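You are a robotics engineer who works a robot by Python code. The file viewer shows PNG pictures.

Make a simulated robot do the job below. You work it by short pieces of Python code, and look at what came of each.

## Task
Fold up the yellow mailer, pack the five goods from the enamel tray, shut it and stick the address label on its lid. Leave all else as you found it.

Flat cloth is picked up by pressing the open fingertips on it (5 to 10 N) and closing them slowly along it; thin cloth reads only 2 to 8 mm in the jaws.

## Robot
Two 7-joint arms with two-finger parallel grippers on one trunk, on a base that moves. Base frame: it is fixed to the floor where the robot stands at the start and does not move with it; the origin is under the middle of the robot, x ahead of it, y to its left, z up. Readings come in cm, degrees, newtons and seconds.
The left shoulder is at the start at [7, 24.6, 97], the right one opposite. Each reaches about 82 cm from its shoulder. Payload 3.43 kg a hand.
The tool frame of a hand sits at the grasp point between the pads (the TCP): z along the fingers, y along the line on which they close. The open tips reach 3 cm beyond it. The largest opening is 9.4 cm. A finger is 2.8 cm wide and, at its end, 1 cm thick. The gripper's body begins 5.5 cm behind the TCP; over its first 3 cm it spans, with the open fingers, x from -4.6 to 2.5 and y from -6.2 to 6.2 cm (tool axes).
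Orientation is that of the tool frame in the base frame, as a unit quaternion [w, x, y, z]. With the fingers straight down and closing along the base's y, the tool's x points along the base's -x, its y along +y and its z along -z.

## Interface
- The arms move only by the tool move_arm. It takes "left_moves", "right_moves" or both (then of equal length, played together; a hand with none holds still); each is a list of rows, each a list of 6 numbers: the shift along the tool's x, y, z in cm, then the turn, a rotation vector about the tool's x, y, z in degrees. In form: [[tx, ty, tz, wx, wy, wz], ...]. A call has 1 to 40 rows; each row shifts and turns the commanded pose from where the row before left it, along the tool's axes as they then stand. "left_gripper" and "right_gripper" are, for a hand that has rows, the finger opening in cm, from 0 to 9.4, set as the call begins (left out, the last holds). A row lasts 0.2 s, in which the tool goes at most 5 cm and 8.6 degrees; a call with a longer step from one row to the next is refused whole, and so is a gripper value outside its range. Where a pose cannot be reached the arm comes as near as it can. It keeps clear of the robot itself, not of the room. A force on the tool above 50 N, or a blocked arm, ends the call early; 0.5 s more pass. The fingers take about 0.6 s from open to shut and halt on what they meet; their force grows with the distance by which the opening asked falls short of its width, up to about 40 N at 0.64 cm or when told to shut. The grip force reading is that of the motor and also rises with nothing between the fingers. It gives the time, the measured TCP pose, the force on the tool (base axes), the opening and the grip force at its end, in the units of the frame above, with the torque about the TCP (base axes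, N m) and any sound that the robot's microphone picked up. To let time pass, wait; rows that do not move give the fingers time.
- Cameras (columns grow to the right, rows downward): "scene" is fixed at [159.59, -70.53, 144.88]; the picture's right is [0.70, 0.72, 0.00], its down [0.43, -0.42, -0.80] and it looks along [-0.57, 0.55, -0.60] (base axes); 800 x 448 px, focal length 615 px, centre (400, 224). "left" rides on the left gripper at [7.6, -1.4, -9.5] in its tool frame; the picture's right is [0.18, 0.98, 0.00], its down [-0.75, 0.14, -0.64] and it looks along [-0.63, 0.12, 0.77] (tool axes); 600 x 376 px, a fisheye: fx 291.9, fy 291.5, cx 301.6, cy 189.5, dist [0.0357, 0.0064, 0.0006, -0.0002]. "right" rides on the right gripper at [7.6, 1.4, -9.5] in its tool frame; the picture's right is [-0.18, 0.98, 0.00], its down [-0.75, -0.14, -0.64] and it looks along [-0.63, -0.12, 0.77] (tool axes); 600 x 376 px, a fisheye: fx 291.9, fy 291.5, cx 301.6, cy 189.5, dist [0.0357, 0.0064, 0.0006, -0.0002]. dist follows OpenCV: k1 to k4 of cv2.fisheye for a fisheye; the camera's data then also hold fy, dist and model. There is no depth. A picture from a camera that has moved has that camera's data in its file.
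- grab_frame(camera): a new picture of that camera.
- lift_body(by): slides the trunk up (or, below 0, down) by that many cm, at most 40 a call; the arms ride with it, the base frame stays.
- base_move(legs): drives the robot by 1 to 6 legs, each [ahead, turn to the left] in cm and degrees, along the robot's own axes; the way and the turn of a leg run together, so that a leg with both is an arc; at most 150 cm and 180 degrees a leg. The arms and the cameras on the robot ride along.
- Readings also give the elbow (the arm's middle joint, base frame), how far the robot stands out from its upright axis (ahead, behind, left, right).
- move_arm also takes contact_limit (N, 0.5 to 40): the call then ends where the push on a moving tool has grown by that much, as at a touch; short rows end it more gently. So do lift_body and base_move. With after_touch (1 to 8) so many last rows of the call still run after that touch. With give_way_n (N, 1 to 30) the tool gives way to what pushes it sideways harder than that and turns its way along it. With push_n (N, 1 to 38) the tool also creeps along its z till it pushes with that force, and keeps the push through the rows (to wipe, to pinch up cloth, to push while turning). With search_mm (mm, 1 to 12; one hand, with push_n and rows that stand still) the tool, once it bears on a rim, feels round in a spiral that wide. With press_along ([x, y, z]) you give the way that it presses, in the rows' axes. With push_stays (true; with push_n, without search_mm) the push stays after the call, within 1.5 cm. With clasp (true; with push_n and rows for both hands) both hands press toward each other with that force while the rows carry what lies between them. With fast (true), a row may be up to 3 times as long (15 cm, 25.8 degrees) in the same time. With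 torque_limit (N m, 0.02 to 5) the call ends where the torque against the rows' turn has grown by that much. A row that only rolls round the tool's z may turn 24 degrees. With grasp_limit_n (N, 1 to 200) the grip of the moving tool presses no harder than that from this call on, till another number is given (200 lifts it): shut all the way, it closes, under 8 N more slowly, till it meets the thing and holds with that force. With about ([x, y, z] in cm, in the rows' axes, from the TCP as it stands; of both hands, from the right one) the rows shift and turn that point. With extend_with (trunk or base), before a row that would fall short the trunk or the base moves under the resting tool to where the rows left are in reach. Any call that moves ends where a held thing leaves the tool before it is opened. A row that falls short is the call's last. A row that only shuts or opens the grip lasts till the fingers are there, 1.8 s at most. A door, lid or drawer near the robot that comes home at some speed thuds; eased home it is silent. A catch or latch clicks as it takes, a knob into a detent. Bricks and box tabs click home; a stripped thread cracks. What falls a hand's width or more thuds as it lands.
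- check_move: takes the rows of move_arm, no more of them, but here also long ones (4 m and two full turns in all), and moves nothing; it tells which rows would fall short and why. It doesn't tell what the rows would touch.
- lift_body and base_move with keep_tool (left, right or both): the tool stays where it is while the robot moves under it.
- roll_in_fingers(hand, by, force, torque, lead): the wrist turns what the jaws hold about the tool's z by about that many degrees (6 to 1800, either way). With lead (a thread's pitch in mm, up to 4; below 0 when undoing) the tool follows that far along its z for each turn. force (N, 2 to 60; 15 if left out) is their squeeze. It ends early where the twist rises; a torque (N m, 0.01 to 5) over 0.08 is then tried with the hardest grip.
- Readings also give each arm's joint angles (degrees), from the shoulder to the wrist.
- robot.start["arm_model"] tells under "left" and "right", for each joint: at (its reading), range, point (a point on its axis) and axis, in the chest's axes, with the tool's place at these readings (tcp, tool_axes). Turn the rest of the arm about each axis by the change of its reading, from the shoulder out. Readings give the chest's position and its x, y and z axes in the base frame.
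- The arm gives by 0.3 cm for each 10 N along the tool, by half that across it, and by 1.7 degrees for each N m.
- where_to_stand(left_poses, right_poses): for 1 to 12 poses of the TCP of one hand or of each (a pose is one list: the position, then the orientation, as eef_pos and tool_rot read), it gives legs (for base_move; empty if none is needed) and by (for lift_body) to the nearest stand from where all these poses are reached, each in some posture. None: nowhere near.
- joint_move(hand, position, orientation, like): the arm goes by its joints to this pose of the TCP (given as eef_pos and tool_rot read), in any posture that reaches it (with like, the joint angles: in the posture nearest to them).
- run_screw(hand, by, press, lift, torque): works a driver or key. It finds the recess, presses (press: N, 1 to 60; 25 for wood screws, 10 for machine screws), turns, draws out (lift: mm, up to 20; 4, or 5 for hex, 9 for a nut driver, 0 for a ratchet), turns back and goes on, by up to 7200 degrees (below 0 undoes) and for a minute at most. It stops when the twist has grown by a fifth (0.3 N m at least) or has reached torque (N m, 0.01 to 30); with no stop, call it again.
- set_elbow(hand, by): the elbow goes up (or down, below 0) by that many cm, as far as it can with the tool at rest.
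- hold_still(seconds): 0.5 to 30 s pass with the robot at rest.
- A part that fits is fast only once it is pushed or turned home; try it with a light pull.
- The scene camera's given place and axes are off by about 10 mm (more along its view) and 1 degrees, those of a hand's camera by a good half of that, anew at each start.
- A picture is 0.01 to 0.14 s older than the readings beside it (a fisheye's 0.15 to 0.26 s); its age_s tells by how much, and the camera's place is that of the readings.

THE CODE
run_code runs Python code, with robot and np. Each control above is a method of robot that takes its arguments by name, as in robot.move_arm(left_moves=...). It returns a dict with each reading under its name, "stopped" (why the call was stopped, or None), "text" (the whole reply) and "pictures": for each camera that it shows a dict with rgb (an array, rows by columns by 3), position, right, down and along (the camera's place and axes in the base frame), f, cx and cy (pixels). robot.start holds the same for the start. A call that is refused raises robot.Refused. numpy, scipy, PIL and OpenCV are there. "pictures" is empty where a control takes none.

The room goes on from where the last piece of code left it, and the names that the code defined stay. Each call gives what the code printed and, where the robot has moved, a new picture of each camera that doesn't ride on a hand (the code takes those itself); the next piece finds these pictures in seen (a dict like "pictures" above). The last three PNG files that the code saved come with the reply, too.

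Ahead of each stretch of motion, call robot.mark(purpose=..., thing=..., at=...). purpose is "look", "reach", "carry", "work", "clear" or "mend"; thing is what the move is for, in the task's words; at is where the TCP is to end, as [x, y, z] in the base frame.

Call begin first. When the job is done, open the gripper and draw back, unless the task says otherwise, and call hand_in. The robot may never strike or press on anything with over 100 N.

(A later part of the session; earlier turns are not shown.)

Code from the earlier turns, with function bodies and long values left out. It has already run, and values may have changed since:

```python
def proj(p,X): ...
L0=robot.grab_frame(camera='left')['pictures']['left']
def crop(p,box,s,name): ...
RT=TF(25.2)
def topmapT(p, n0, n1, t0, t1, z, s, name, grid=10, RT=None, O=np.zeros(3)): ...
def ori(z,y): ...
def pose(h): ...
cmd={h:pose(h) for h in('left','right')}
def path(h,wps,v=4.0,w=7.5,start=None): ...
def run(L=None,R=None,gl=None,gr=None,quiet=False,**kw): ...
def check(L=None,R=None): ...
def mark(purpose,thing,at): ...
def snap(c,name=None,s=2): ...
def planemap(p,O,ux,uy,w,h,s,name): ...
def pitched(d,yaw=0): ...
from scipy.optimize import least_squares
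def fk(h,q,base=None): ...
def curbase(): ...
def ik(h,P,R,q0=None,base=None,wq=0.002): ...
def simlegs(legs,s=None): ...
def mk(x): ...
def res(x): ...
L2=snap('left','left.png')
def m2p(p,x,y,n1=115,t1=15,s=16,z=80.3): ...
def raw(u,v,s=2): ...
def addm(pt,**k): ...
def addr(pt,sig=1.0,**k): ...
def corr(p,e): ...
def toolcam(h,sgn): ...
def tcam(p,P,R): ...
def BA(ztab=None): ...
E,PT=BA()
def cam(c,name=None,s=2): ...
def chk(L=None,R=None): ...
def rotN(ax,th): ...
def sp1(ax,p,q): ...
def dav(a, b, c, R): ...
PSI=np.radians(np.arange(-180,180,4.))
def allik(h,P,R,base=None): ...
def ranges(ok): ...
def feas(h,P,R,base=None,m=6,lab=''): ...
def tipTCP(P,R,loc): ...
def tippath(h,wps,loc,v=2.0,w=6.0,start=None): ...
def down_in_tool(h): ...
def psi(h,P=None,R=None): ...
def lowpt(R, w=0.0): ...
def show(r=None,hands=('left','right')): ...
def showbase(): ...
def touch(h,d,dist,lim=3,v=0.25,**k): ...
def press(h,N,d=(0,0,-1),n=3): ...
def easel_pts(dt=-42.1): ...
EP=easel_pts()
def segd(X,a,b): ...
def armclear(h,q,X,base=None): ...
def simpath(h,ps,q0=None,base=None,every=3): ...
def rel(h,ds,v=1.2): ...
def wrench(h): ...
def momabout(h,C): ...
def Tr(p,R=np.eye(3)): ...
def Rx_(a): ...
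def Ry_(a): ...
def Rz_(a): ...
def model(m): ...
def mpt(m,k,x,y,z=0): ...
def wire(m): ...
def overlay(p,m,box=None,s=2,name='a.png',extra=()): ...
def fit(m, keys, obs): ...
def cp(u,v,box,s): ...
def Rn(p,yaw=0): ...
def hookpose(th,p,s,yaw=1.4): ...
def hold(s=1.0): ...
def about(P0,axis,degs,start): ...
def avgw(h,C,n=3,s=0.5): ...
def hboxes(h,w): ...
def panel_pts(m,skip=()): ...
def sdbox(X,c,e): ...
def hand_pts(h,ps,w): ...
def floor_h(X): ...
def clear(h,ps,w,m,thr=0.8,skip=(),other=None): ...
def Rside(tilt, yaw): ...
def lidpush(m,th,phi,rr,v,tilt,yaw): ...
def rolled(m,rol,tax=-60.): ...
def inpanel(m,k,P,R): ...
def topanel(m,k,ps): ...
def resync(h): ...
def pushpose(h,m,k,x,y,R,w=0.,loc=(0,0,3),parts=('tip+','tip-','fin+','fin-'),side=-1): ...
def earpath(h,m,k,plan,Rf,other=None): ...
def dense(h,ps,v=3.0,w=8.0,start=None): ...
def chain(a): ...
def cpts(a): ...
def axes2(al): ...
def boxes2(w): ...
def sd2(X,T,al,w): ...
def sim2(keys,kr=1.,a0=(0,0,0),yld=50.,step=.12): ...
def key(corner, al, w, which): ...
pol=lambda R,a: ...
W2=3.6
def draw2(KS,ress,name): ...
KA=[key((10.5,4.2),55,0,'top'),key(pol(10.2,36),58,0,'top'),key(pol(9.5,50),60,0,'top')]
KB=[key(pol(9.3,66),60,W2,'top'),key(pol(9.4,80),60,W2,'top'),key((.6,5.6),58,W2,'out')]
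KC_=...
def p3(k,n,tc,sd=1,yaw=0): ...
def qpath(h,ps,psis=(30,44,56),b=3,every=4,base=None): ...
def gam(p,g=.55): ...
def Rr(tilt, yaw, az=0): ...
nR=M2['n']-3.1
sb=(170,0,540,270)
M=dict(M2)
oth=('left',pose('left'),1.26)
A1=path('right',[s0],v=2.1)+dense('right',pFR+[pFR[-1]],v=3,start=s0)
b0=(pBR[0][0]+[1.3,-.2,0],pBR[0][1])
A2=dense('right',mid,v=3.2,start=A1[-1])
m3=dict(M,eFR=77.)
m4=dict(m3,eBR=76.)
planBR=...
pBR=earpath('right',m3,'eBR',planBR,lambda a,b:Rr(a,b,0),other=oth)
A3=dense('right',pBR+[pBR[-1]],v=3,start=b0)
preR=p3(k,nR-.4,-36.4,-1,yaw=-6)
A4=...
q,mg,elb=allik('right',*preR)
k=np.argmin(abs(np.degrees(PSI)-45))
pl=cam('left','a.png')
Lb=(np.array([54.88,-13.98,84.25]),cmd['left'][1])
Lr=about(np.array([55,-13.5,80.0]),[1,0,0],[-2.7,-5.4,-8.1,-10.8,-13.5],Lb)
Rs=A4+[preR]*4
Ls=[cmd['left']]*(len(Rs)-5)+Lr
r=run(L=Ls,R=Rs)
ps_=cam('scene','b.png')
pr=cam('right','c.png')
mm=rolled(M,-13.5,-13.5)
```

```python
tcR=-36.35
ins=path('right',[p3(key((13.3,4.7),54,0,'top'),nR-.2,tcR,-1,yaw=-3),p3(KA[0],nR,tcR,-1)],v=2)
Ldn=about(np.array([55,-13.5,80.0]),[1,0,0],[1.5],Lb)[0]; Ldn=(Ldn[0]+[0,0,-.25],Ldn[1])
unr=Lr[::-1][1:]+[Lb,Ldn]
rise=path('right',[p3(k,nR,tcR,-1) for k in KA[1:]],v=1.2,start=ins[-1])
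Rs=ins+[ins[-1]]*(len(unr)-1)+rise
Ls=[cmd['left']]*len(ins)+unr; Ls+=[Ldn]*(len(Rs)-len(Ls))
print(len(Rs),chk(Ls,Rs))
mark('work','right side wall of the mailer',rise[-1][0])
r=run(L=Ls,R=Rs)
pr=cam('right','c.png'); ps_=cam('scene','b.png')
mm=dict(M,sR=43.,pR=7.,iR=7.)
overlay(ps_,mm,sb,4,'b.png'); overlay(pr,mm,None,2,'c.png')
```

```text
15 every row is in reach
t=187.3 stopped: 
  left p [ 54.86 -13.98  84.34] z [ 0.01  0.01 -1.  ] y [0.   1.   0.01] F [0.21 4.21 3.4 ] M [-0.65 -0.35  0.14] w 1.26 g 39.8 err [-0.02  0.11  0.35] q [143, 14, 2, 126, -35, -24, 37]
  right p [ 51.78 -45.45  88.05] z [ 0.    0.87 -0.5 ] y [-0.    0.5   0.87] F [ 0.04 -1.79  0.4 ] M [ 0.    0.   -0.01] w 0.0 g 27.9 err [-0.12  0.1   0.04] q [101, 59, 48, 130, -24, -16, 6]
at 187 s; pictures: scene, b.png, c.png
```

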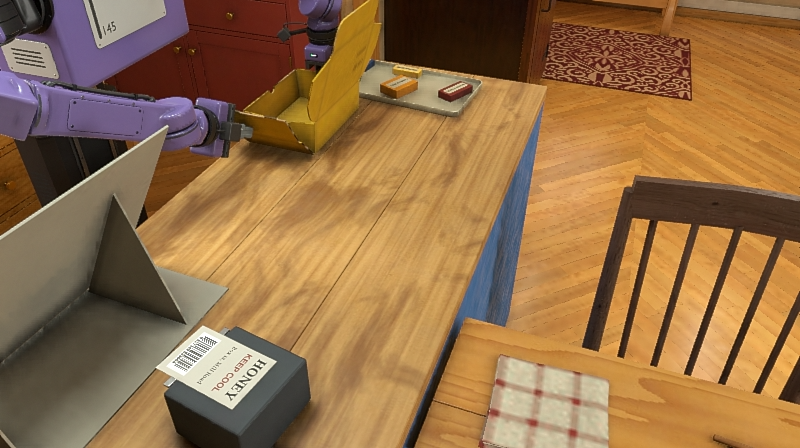

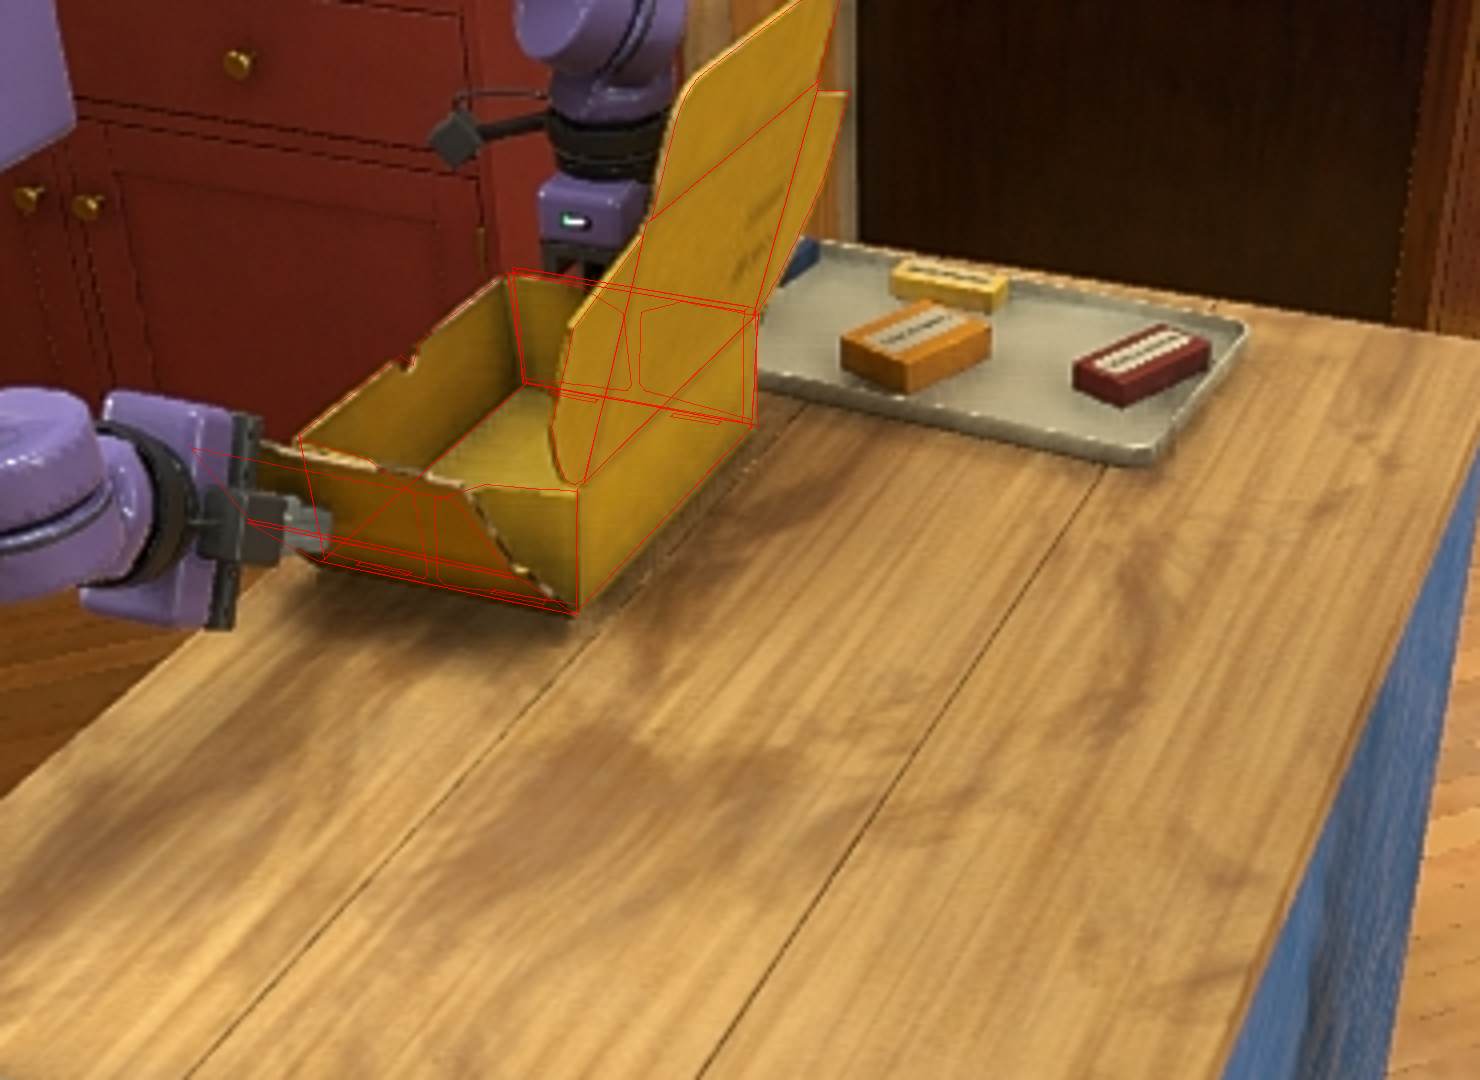

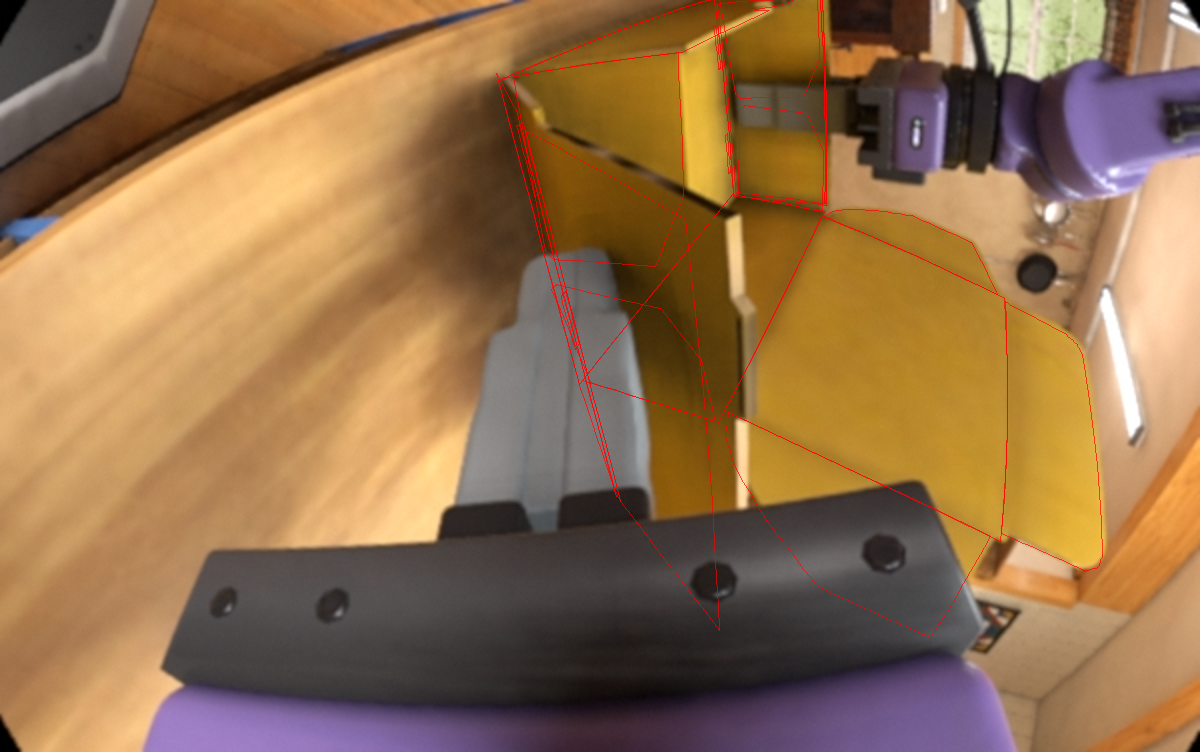

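```python
ks=KB+KC_+[[-.6,5.0,3,W2],[-.6,3.95,-1.5,W2]]
ns=np.r_[np.linspace(nR,53.3,7),53.8,54.4,54.8]
Rs=path('right',[p3(k,n_,tcR,-1) for k,n_ in zip(ks,ns)],v=1.5,w=6)
print(len(Rs),chk(R=Rs))
mm=dict(M,sR=90,pR=90,iR=75,eFR=90,eBR=90)
print(clear('right',Rs[-1],W2,mm,other=('left',pose('left'),1.2)))
mark('work','right side wall and inner flap of the mailer',Rs[-1][0])
r=run(R=Rs,gr=W2,contact_limit=18)
pr=cam('right','c.png'); pl=cam('left','a.png')
overlay(pr,mm,None,2,'c.png')
```

```text
19 every row is in reach
tip+|iR:-0.1 fin+|iR:0.3
t=194.8 stopped: 
  left p [ 54.78 -14.11  84.29] z [ 0.02  0.01 -1.  ] y [-0.    1.    0.01] F [-0.19 -1.57  6.1 ] M [-0.38 -0.22  0.09] w 1.26 g 39.6 err [-0.1  -0.01  0.3 ] q [143, 14, 3, 127, -37, -24, 39]
  right p [ 54.68 -35.51  84.28] z [ 0.   -0.02 -1.  ] y [-0.    1.   -0.02] F [0.61 4.35 3.5 ] M [ 0.25 -0.06  0.01] w 3.67 g 2.6 err [-0.12  0.24  0.23] q [122, -8, 47, 100, -41, -52, 96]
at 195 s; pictures: scene, a.png, c.png
```

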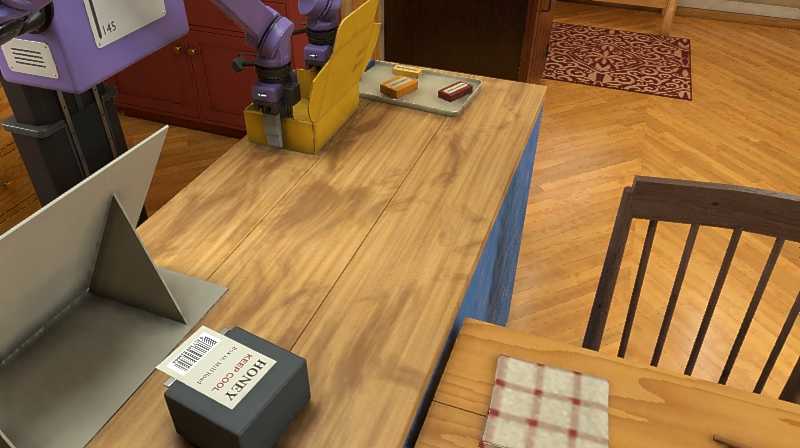

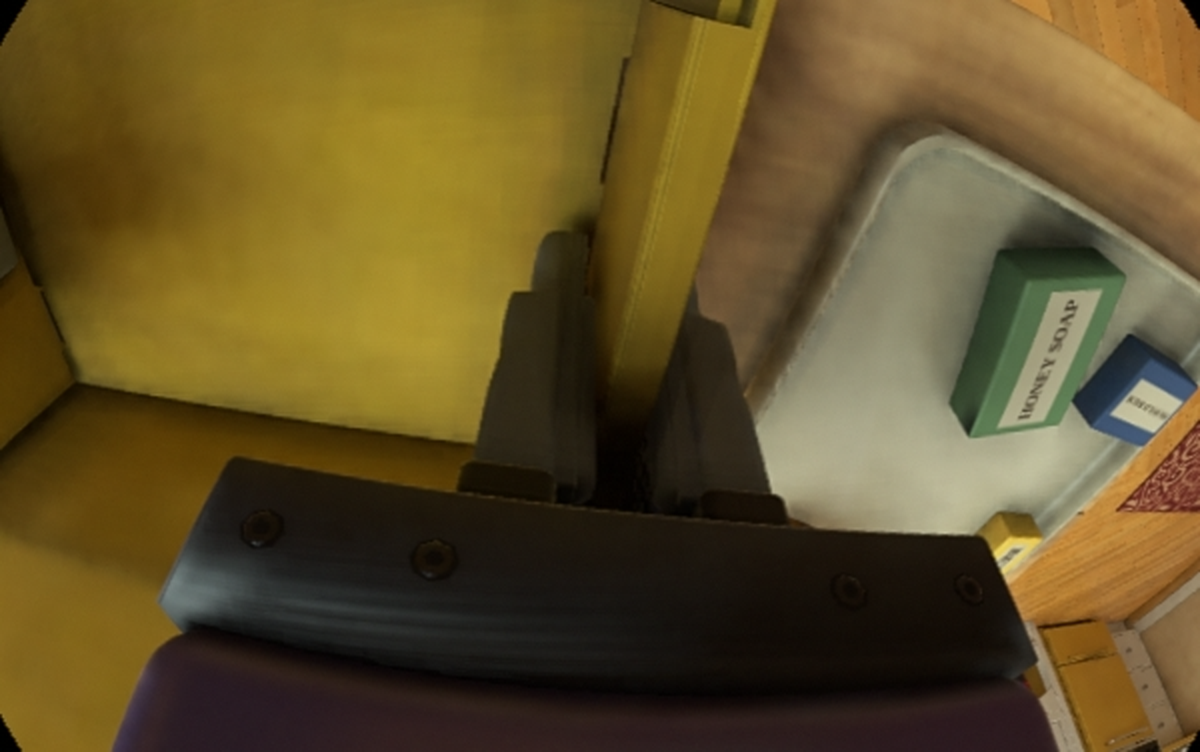

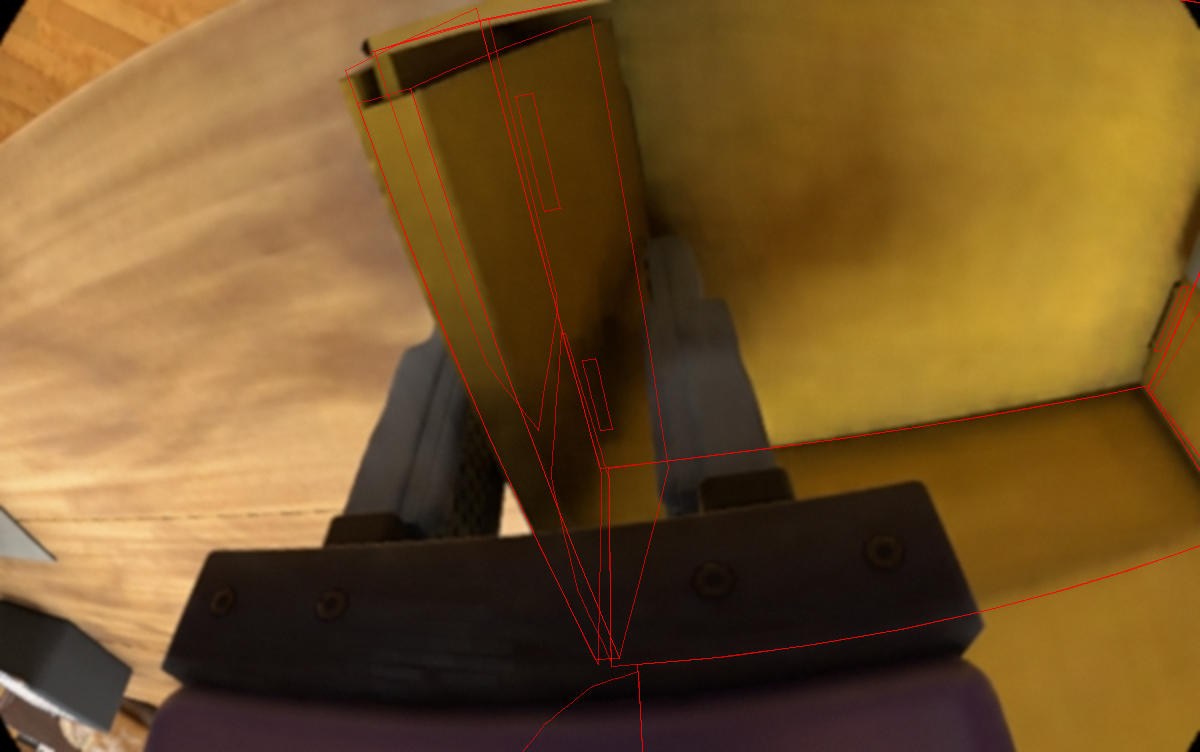

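```python
Pc=(cmd['right'][0]+[0,-.25,0],cmd['right'][1])
r=run(R=[Pc]*3,gr=0)
pr=cam('right','c.png'); pl=cam('left','a.png')
crop(gam(pr),(130,0,380,270),4,'b.png')
```

```text
t=195.4 stopped: 
  left p [ 54.75 -14.02  84.34] z [ 0.01  0.01 -1.  ] y [-0.    1.    0.01] F [2.49 2.7  4.6 ] M [-0.53 -0.06  0.07] w 1.26 g 39.7 err [-0.13  0.07  0.35] q [143, 15, 3, 126, -37, -24, 39]
  right p [ 54.72 -36.13  84.35] z [-0.   -0.01 -1.  ] y [-0.    1.   -0.01] F [-1.78 -6.13  9.2 ] M [ 0.32 -0.22  0.08] w 1.27 g 40.1 err [-0.08 -0.13  0.3 ] q [122, -7, 46, 102, -42, -51, 95]
at 195 s; pictures: scene, c.png, a.png, b.png
```

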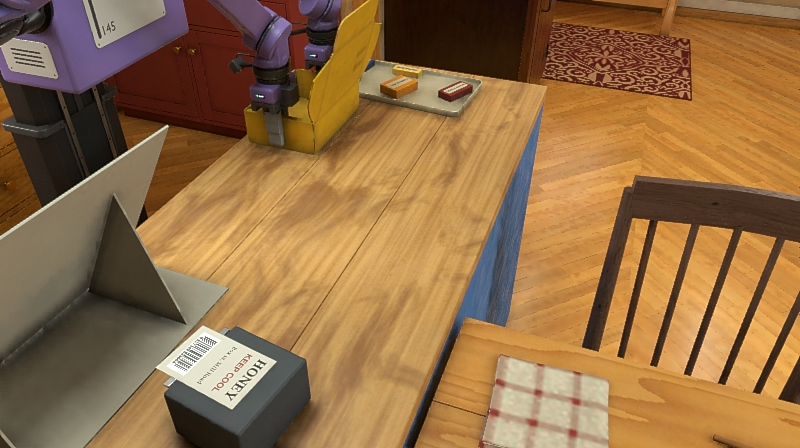

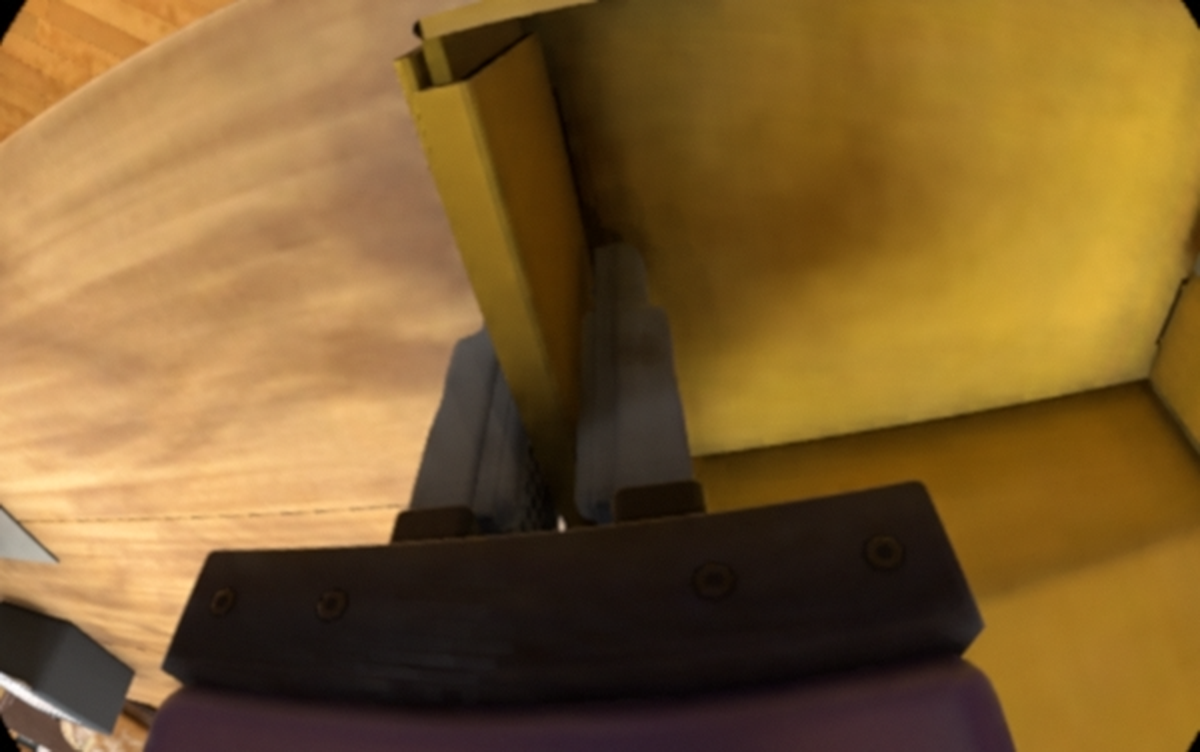

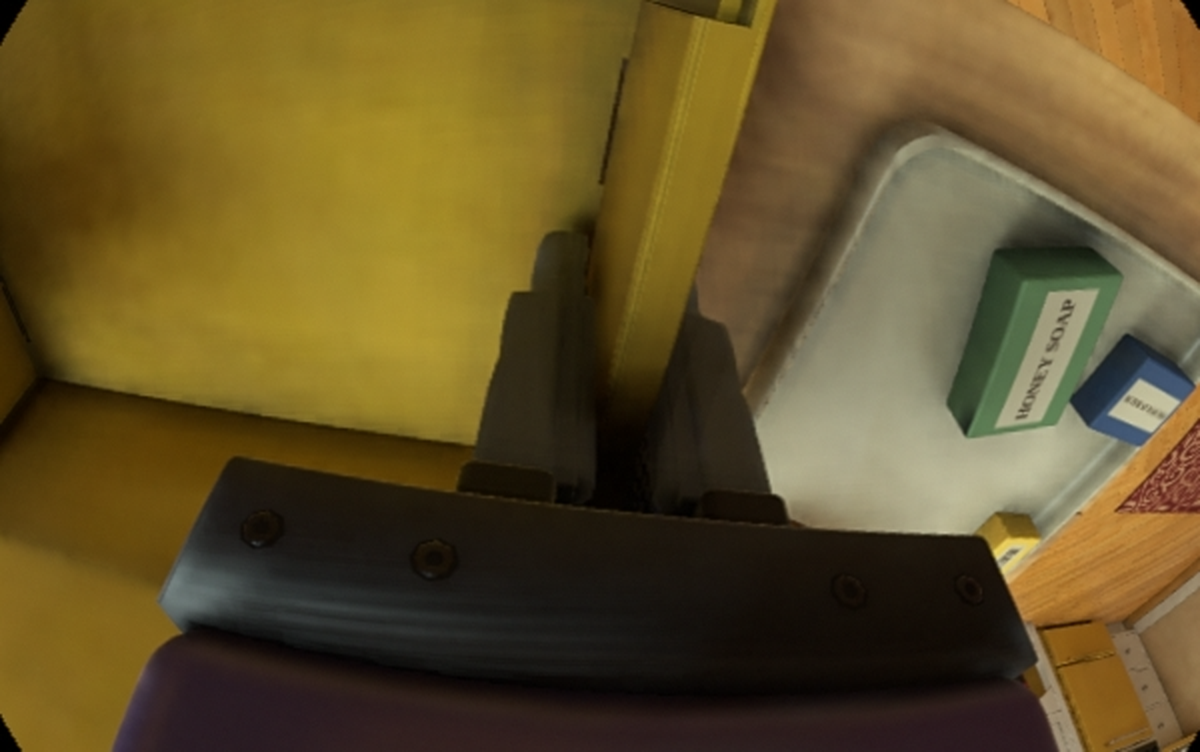

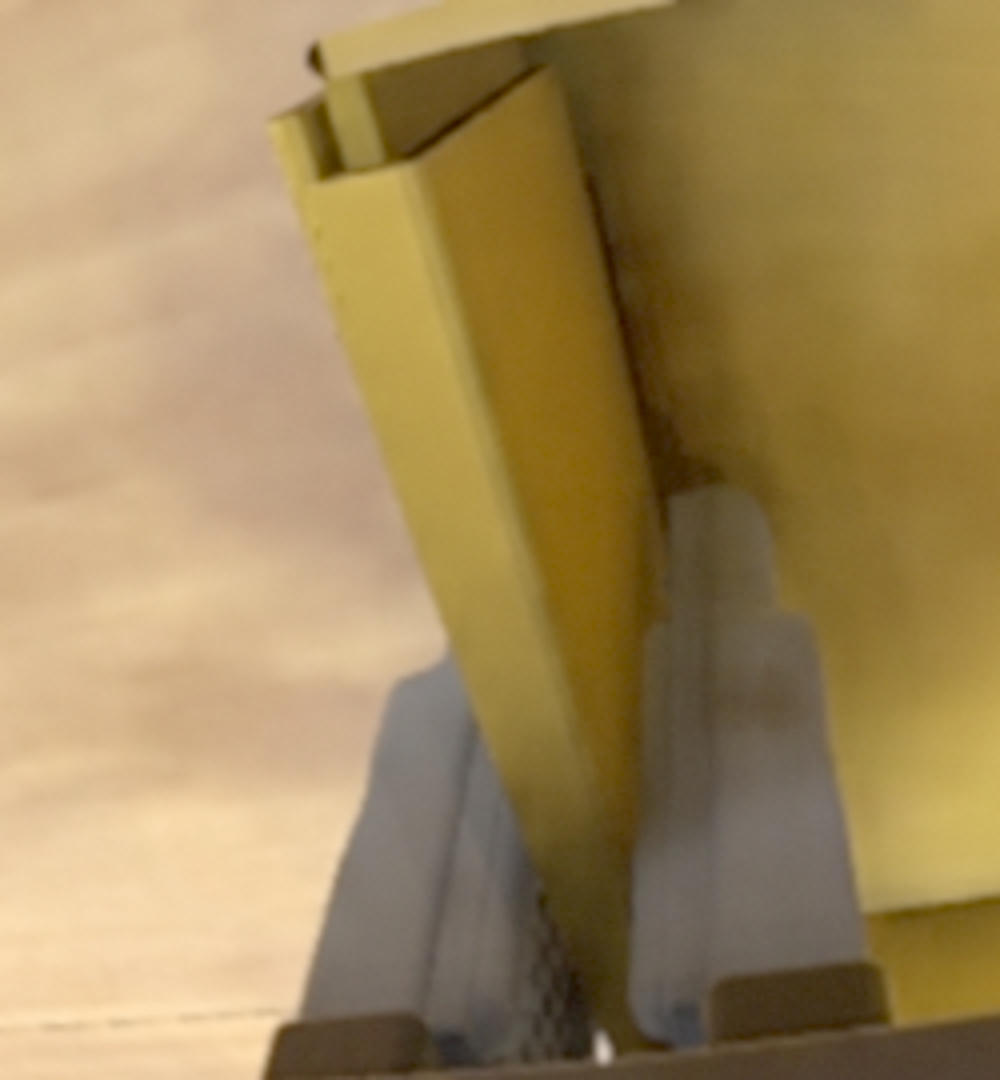

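```python
M.update(sR=90.,pR=90.,iR=90.,eFR=90.,eBR=90.,sL=90.)
ps_=cam('scene','b.png'); crop(ps_,(340,45,490,125),10,'b.png')
pL2=corr(L2,E[1]); pL0=corr(L0,E[1])
print(RT.T@pL2['position'],RT.T@pL0['position'])
crop(pL2,(0,0,600,376),2,'a.png'); crop(pL0,(0,0,600,376),2,'c.png')
```

```text
[ 53.18 -16.66 129.27] [ 49.7    2.93 107.34]
at 195 s; pictures: b.png, a.png, c.png
```

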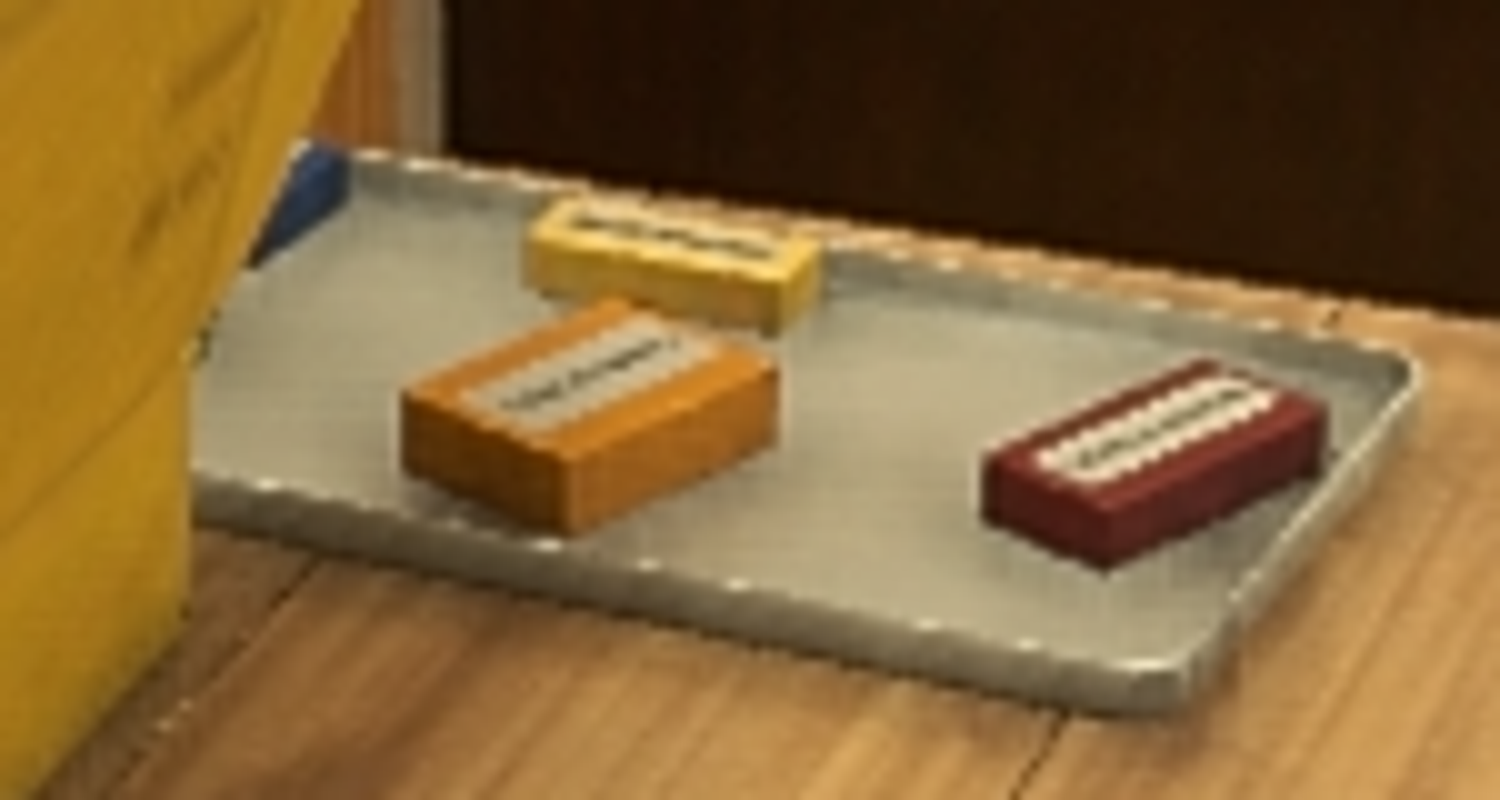

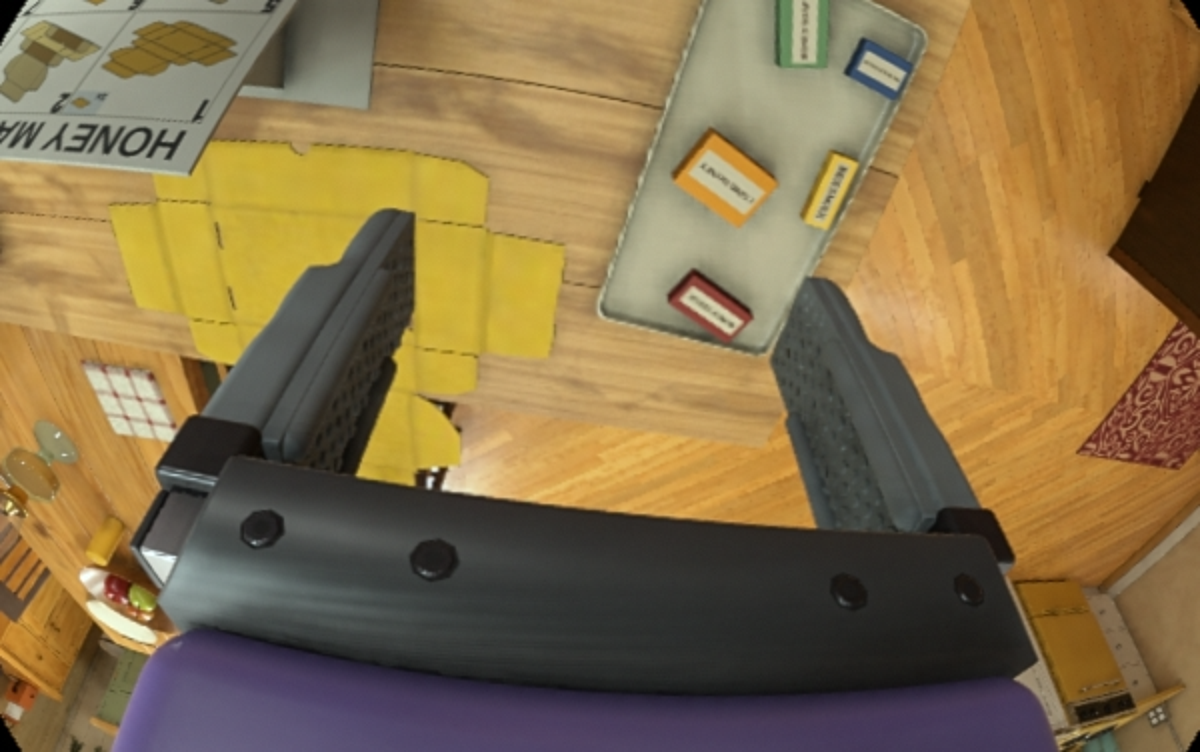

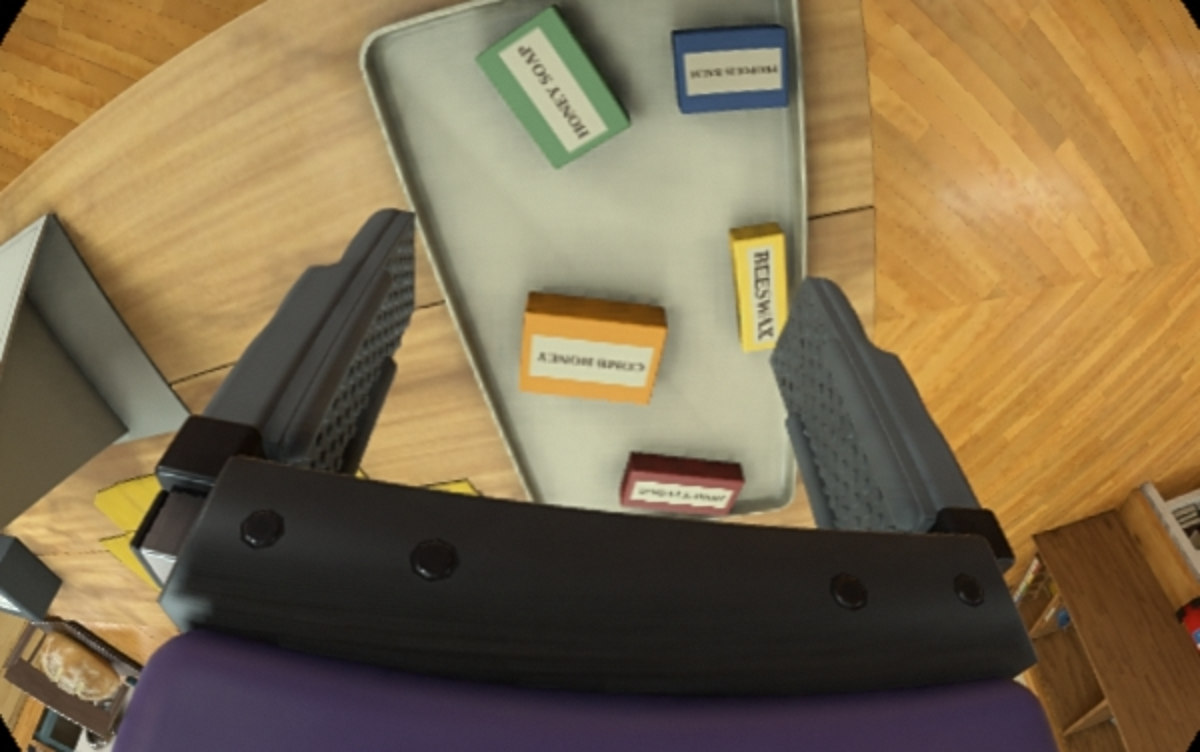

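```python
ZT=80.25
def cub(g):
    n,t,yw,L_,W_,H_=g; c=np.array([(a*L_/2,b*W_/2,z) for z in(H_,0) for a,b in((1,1),(1,-1),(-1,-1),(-1,1))])
    return c@Rz_(yw).T+[n,t,ZT]
def fitg(g0,obs,fix=()):
    # obs: (picture, uv, top?, weight)
    g0=np.array(g0,float); g=g0.copy()
    for it in range(3):
        C=cub(g); idx=[]
        for p,uv,top,w in obs:
            ks=range(4) if top else range(4,8); idx.append(min(ks,key=lambda k:np.linalg.norm(proj(p,RT@C[k])-uv)))
        f=lambda x:np.r_[np.concatenate([w*(proj(p,RT@cub(x)[k])-uv) for (p,uv,top,w),k in zip(obs,idx)]),[(100 if i in fix else .01)*(x[i]-g0[i]) for i in range(6)]]
        s=least_squares(f,g); g=s.x
    print(np.round(g,2),'rms %.2f'%np.sqrt((s.fun[:-6]**2).mean())); return g
def drawg(p,Gs,box,s,name):
    ex=[]
    for g in Gs: C=cub(g); ex+=[('x',C[:4]),('x',C[4:])]
    overlay(p,M,box,s,name,extra=ex)
sc=lambda u,v:cp(u,v,(340,45,490,125),10)
T=lambda p,pts,f,top=1,w=1:[(p,f(*q),top,w) for q in pts]
G={}
G['orange']=fitg([68.3,-3,70,7.5,5.5,2.3],T(pL0,[(526,311),(668,326),(650,403),(520,389)],raw)+T(pL0,[(529,292),(664,307)],raw,0)+T(ps_,[(400,395),(615,297),(780,365),(570,460)],sc)+T(ps_,[(403,468),(570,535),(778,438)],sc,0))
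G['red']=fitg([81.4,-.3,70,7.5,3.5,1.9],T(pL0,[(625,470),(746,482),(728,515),(619,504)],raw)+T(pL0,[(631,452),(741,463)],raw,0)+T(ps_,[(982,462),(1205,357),(1328,410),(1108,515)],sc)+T(ps_,[(982,520),(1105,570),(1323,465)],sc,0))
G['yellow']=fitg([66.9,6.7,0,7,2.7,1.8],T(pL0,[(733,240),(783,233),(745,351)],raw)+T(pL0,[(730,229),(778,222)],raw,0)+T(ps_,[(525,238),(565,197),(820,240),(782,282)],sc)+T(ps_,[(527,288),(782,337)],sc,0))
G['green']=fitg([54.3,-.6,20,7,4.5,1.9],T(pL0,[(476,57),(555,5),(630,124),(559,168)],raw)+T(pl,[(1020,276),(1120,277),(1058,425),(968,436)],raw)+T(pl,[(993,250),(1088,248),(948,403)],raw,0))
G['blue']=fitg([55.3,7,80,5,3.5,2],T(pL0,[(678,33),(787,28),(789,106),(684,112)],raw)+T(pl,[(1143,356),(1196,385),(1145,446),(1090,428)],raw)+T(pl,[(1126,335),(1070,402)],raw,0))
drawg(pL0,G.values(),(170,0,430,270),4,'a.png'); drawg(pl,G.values(),(400,50,600,300),4,'c.png')
topmapT(pL0,44,90,-14,16,81.8,25,'b.png',2,RT)
```

```text
[68.37 -2.96 67.17  7.45  5.3   2.09] rms 0.47
[81.49 -0.28 65.44  8.13  3.67  1.79] rms 0.72
[67.02  6.79 -3.01  6.84  2.53  1.48] rms 0.51
[54.32 -0.53 17.07  6.07  3.88  1.6 ] rms 0.95
[55.35  7.17 83.47  4.75  3.46  1.37] rms 0.91
at 195 s; pictures: a.png, c.png, b.png
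```

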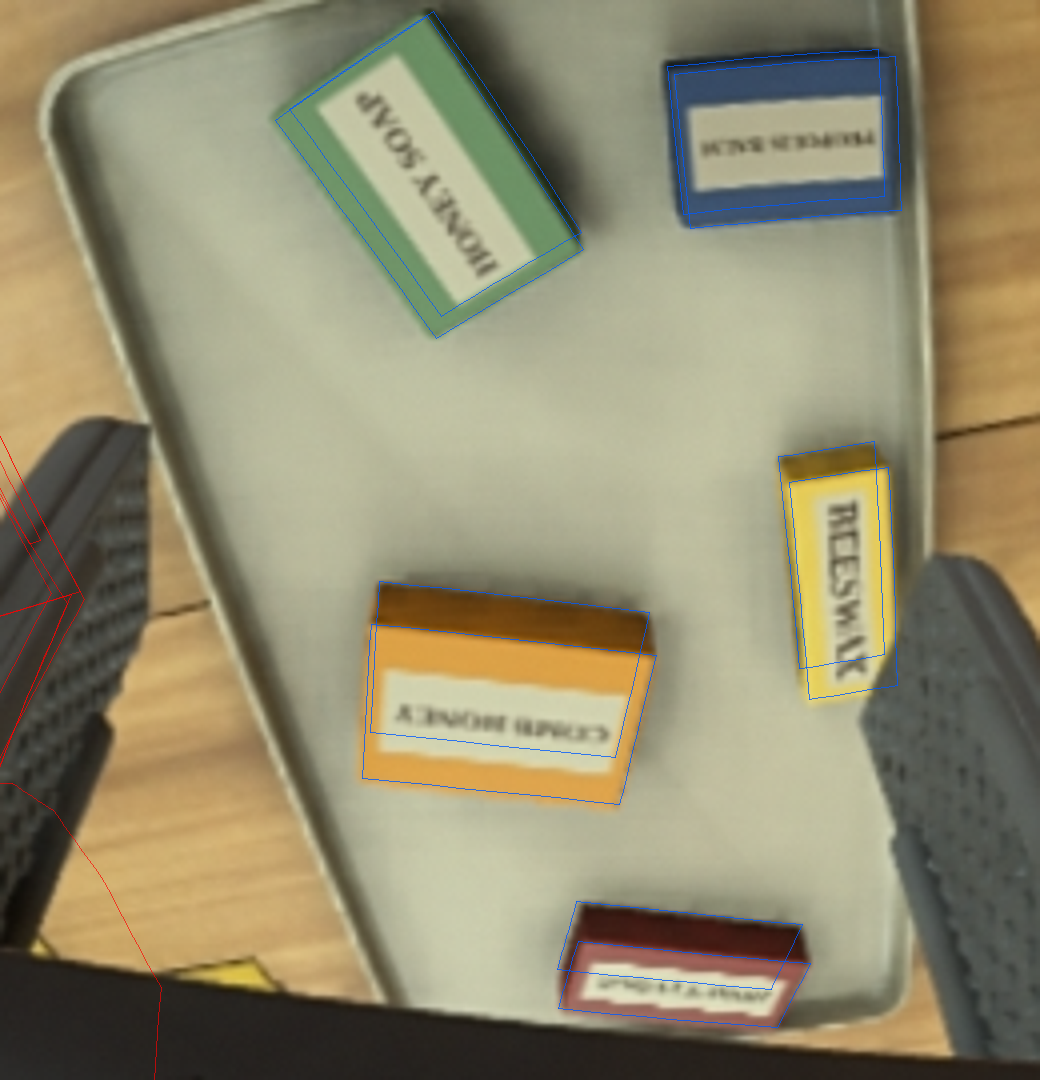

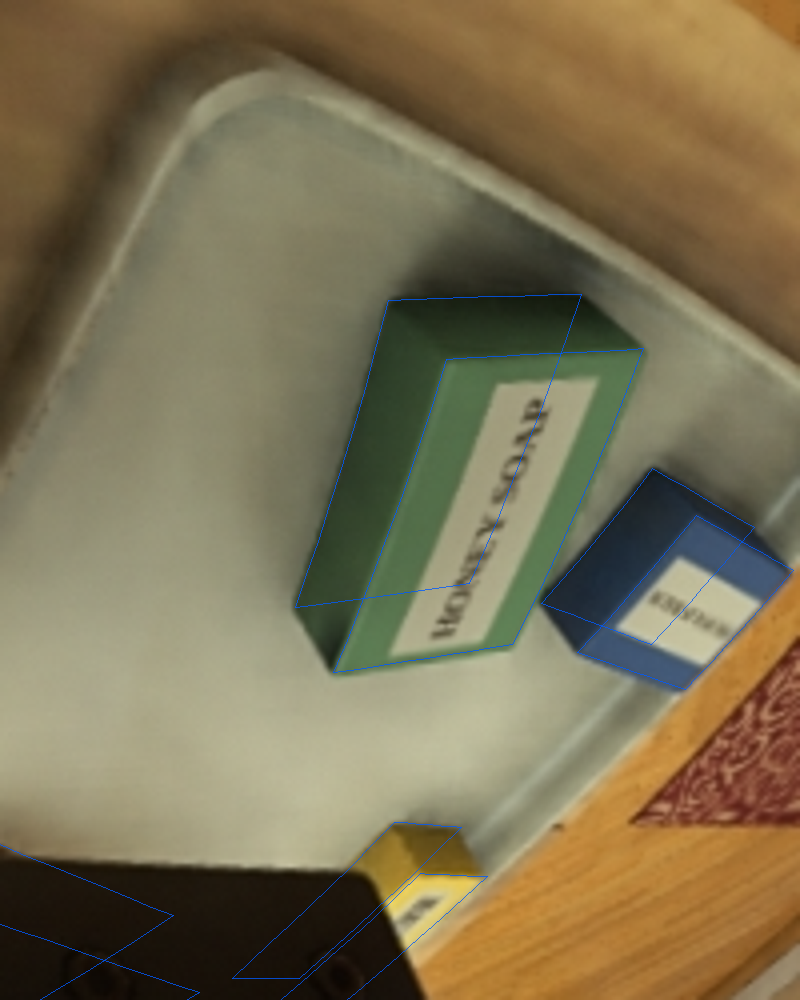

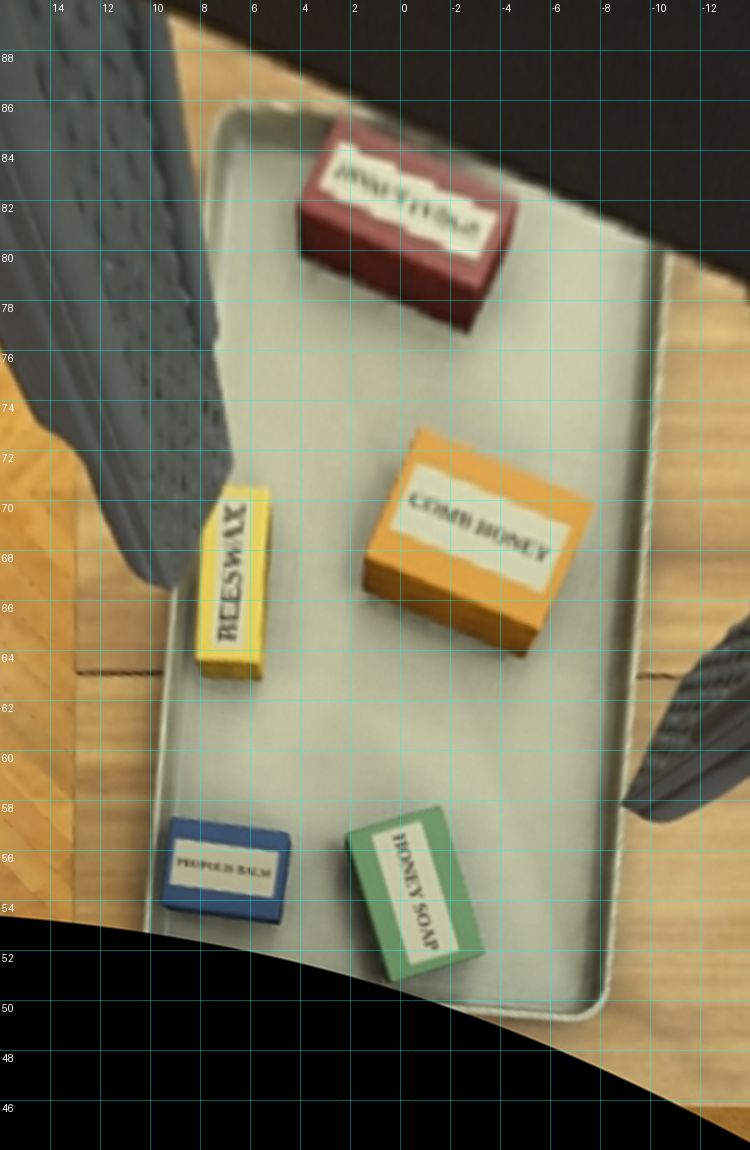

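```python
SH2=np.array([3.,-7.,0])
M4=dict(M,n=M['n']+3,t=M['t']-7,B=86.,lid=-12.)
def gpose(n,t,yaw,pitch,zt):  # fingertips' middle at (n,t), their lowest corner at zt
    R=pitched(pitch,yaw); return (np.array([n,t,zt+1.4*np.sin(np.radians(pitch))])-R[:,2]*3+Rz_(yaw)@[.5*np.tan(np.radians(pitch)),0,0]*0,R)
PLAN={ # yaw of the grip, pitch, width held, opening, place (x,y) in the box, yaw there
 'green':(17,10,3.9,5.6,(3.4,6.1),0),'orange':(-23,10,7.45,9.2,(3.3,-4.1),0),'red':(-24.6,15,8.1,9.4,(-2.0,-3.9),0),
 'blue':(-96.5,0,3.45,5.2,(-2.9,6.0),-90),'yellow':(-93,0,6.85,8.6,(0.6,1.85),-90)}
for k,(yw,pt,w,wo,(x,y),yp) in PLAN.items():
    g=G[k]; a=gpose(g[0],g[1],yw,pt,80.7); c=mpt(M4,'base',x,y); b=gpose(c[0],c[1],yp+M4['yaw'],pt,80.7)
    print(k,a[0],b[0],'| pick',clear('left',a,wo,M4,thr=1.5).replace('|table','|T'),'| place',clear('left',b,w+.8,M4,thr=1.2))
    feas('left',*a,lab='  pick'); feas('left',*b,lab='  place')
```

```text
green [53.82 -0.68 83.9 ] [ 60.93 -25.93  83.9 ] | pick tip+|T:-2.3 tip-|T:-2.3 fin+|T:0.6 fin-|T:0.6 | place fin+|iL:0.4 fin+|pL:0.5 tip+|base:0.5 tip-|base:0.5 tip+|table:0.7 tip-|table:0.7 fin+|eBL:0.9 tip+|iL:1.0
  pick  | b0 psi 76..100 q[56, 95, 104, 126, 50, 77, -150] | b1 psi 76..128 q[97, 95, 64, 126, -87, -81, 74] | b2 psi -36..-4,8..48,88..88 q[140, 5, -24, 126, -115, 15, 103] | b3 psi -36..48,88..88 q[140, 5, -24, 126, 72, -15, -69]
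  place  | b2 psi 4..120 q[116, 34, 44, 117, 70, 59, -119] | b3 psi -4..136 q[88, 47, 75, 117, -84, -86, 97]
orange [67.89 -2.75 83.9 ] [ 60.74 -36.12  83.9 ] | pick tip+|T:-2.3 tip-|T:-2.3 fin+|T:0.6 fin-|T:0.6 | place tip-|base:0.5 tip+|base:0.5 fin-|iR:0.6 tip+|table:0.7 tip-|table:0.7 fin-|pR:0.7
  pick  | b2 psi -40..-8,16..108 q[126, -1, -23, 96, -140, 40, 91] | b3 psi -40..108 q[97, 68, 64, 96, -70, -72, 23]
  place  | b2 psi 8..132,156..160 q[91, 27, 72, 108, 50, 85, -122] | b3 psi 8..160 q[72, 30, 91, 108, -85, -103, 110]
red [80.78  0.05 83.96] [ 55.19 -35.88  83.96] | pick tip+|T:-2.3 tip-|T:-2.3 fin+|T:0.5 fin-|T:0.5 | place fin-|iR:0.5 tip+|base:0.5 tip-|base:0.5 fin-|pR:0.6 tip+|table:0.7 tip-|table:0.7 fin-|eFR:1.0 tip-|iR:1.1
  pick  | b2 psi -144..-20,20..124 q[105, 36, 31, 55, 127, 55, 135] | b3 psi -108..124 q[86, 46, 75, 55, -57, -71, 0]
  place  | b2 psi 8..136,160..172 q[84, 31, 76, 122, 33, 94, -115] | b3 psi 8..172 q[62, 33, 95, 122, -93, -113, 121]
blue [55.35  7.17 83.7 ] [ 55.15 -25.97  83.7 ] | pick tip+|T:-2.3 tip-|T:-2.3 fin+|T:0.6 fin-|T:0.6 | place tip+|base:0.5 tip-|base:0.5 tip+|table:0.7 tip-|table:0.7 fin-|F:0.8
  pick  | b0 psi 80..100 q[57, 92, 106, 107, 60, 87, 73] | b1 psi 80..100 q[57, 92, 106, 107, -69, -87, -56] | b2 psi -144..-140,-60..-16,8..60 q[146, 36, -20, 107, 139, 35, 63] | b3 psi -144..-144,-60..60 q[136, 18, -28, 107, 25, -32, -137]
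  place  | b2 psi 8..136 q[66, 50, 97, 122, 37, 107, 125] | b3 psi -4..136 q[88, 49, 73, 122, -74, -90, 9]
yellow [67.02  6.79 83.7 ] [ 58.62 -30.16  83.7 ] | pick tip+|T:-2.3 tip-|T:-2.3 fin+|T:0.6 fin-|T:0.6 | place tip+|base:0.5 tip-|base:0.5 tip+|table:0.7 tip-|table:0.7
  pick  | b2 psi -152..-112,-80..-28,8..108 q[93, 68, 69, 81, 69, 86, 72] | b3 psi -152..-152,-116..-112,-80..108 q[93, 68, 69, 81, -61, -86, -58]
  place  | b2 psi 8..144 q[65, 39, 100, 112, 34, 111, 123] | b3 psi 0..144 q[83, 39, 80, 112, -72, -95, 10]
at 195 s; pictures: none, as the robot has not moved
```

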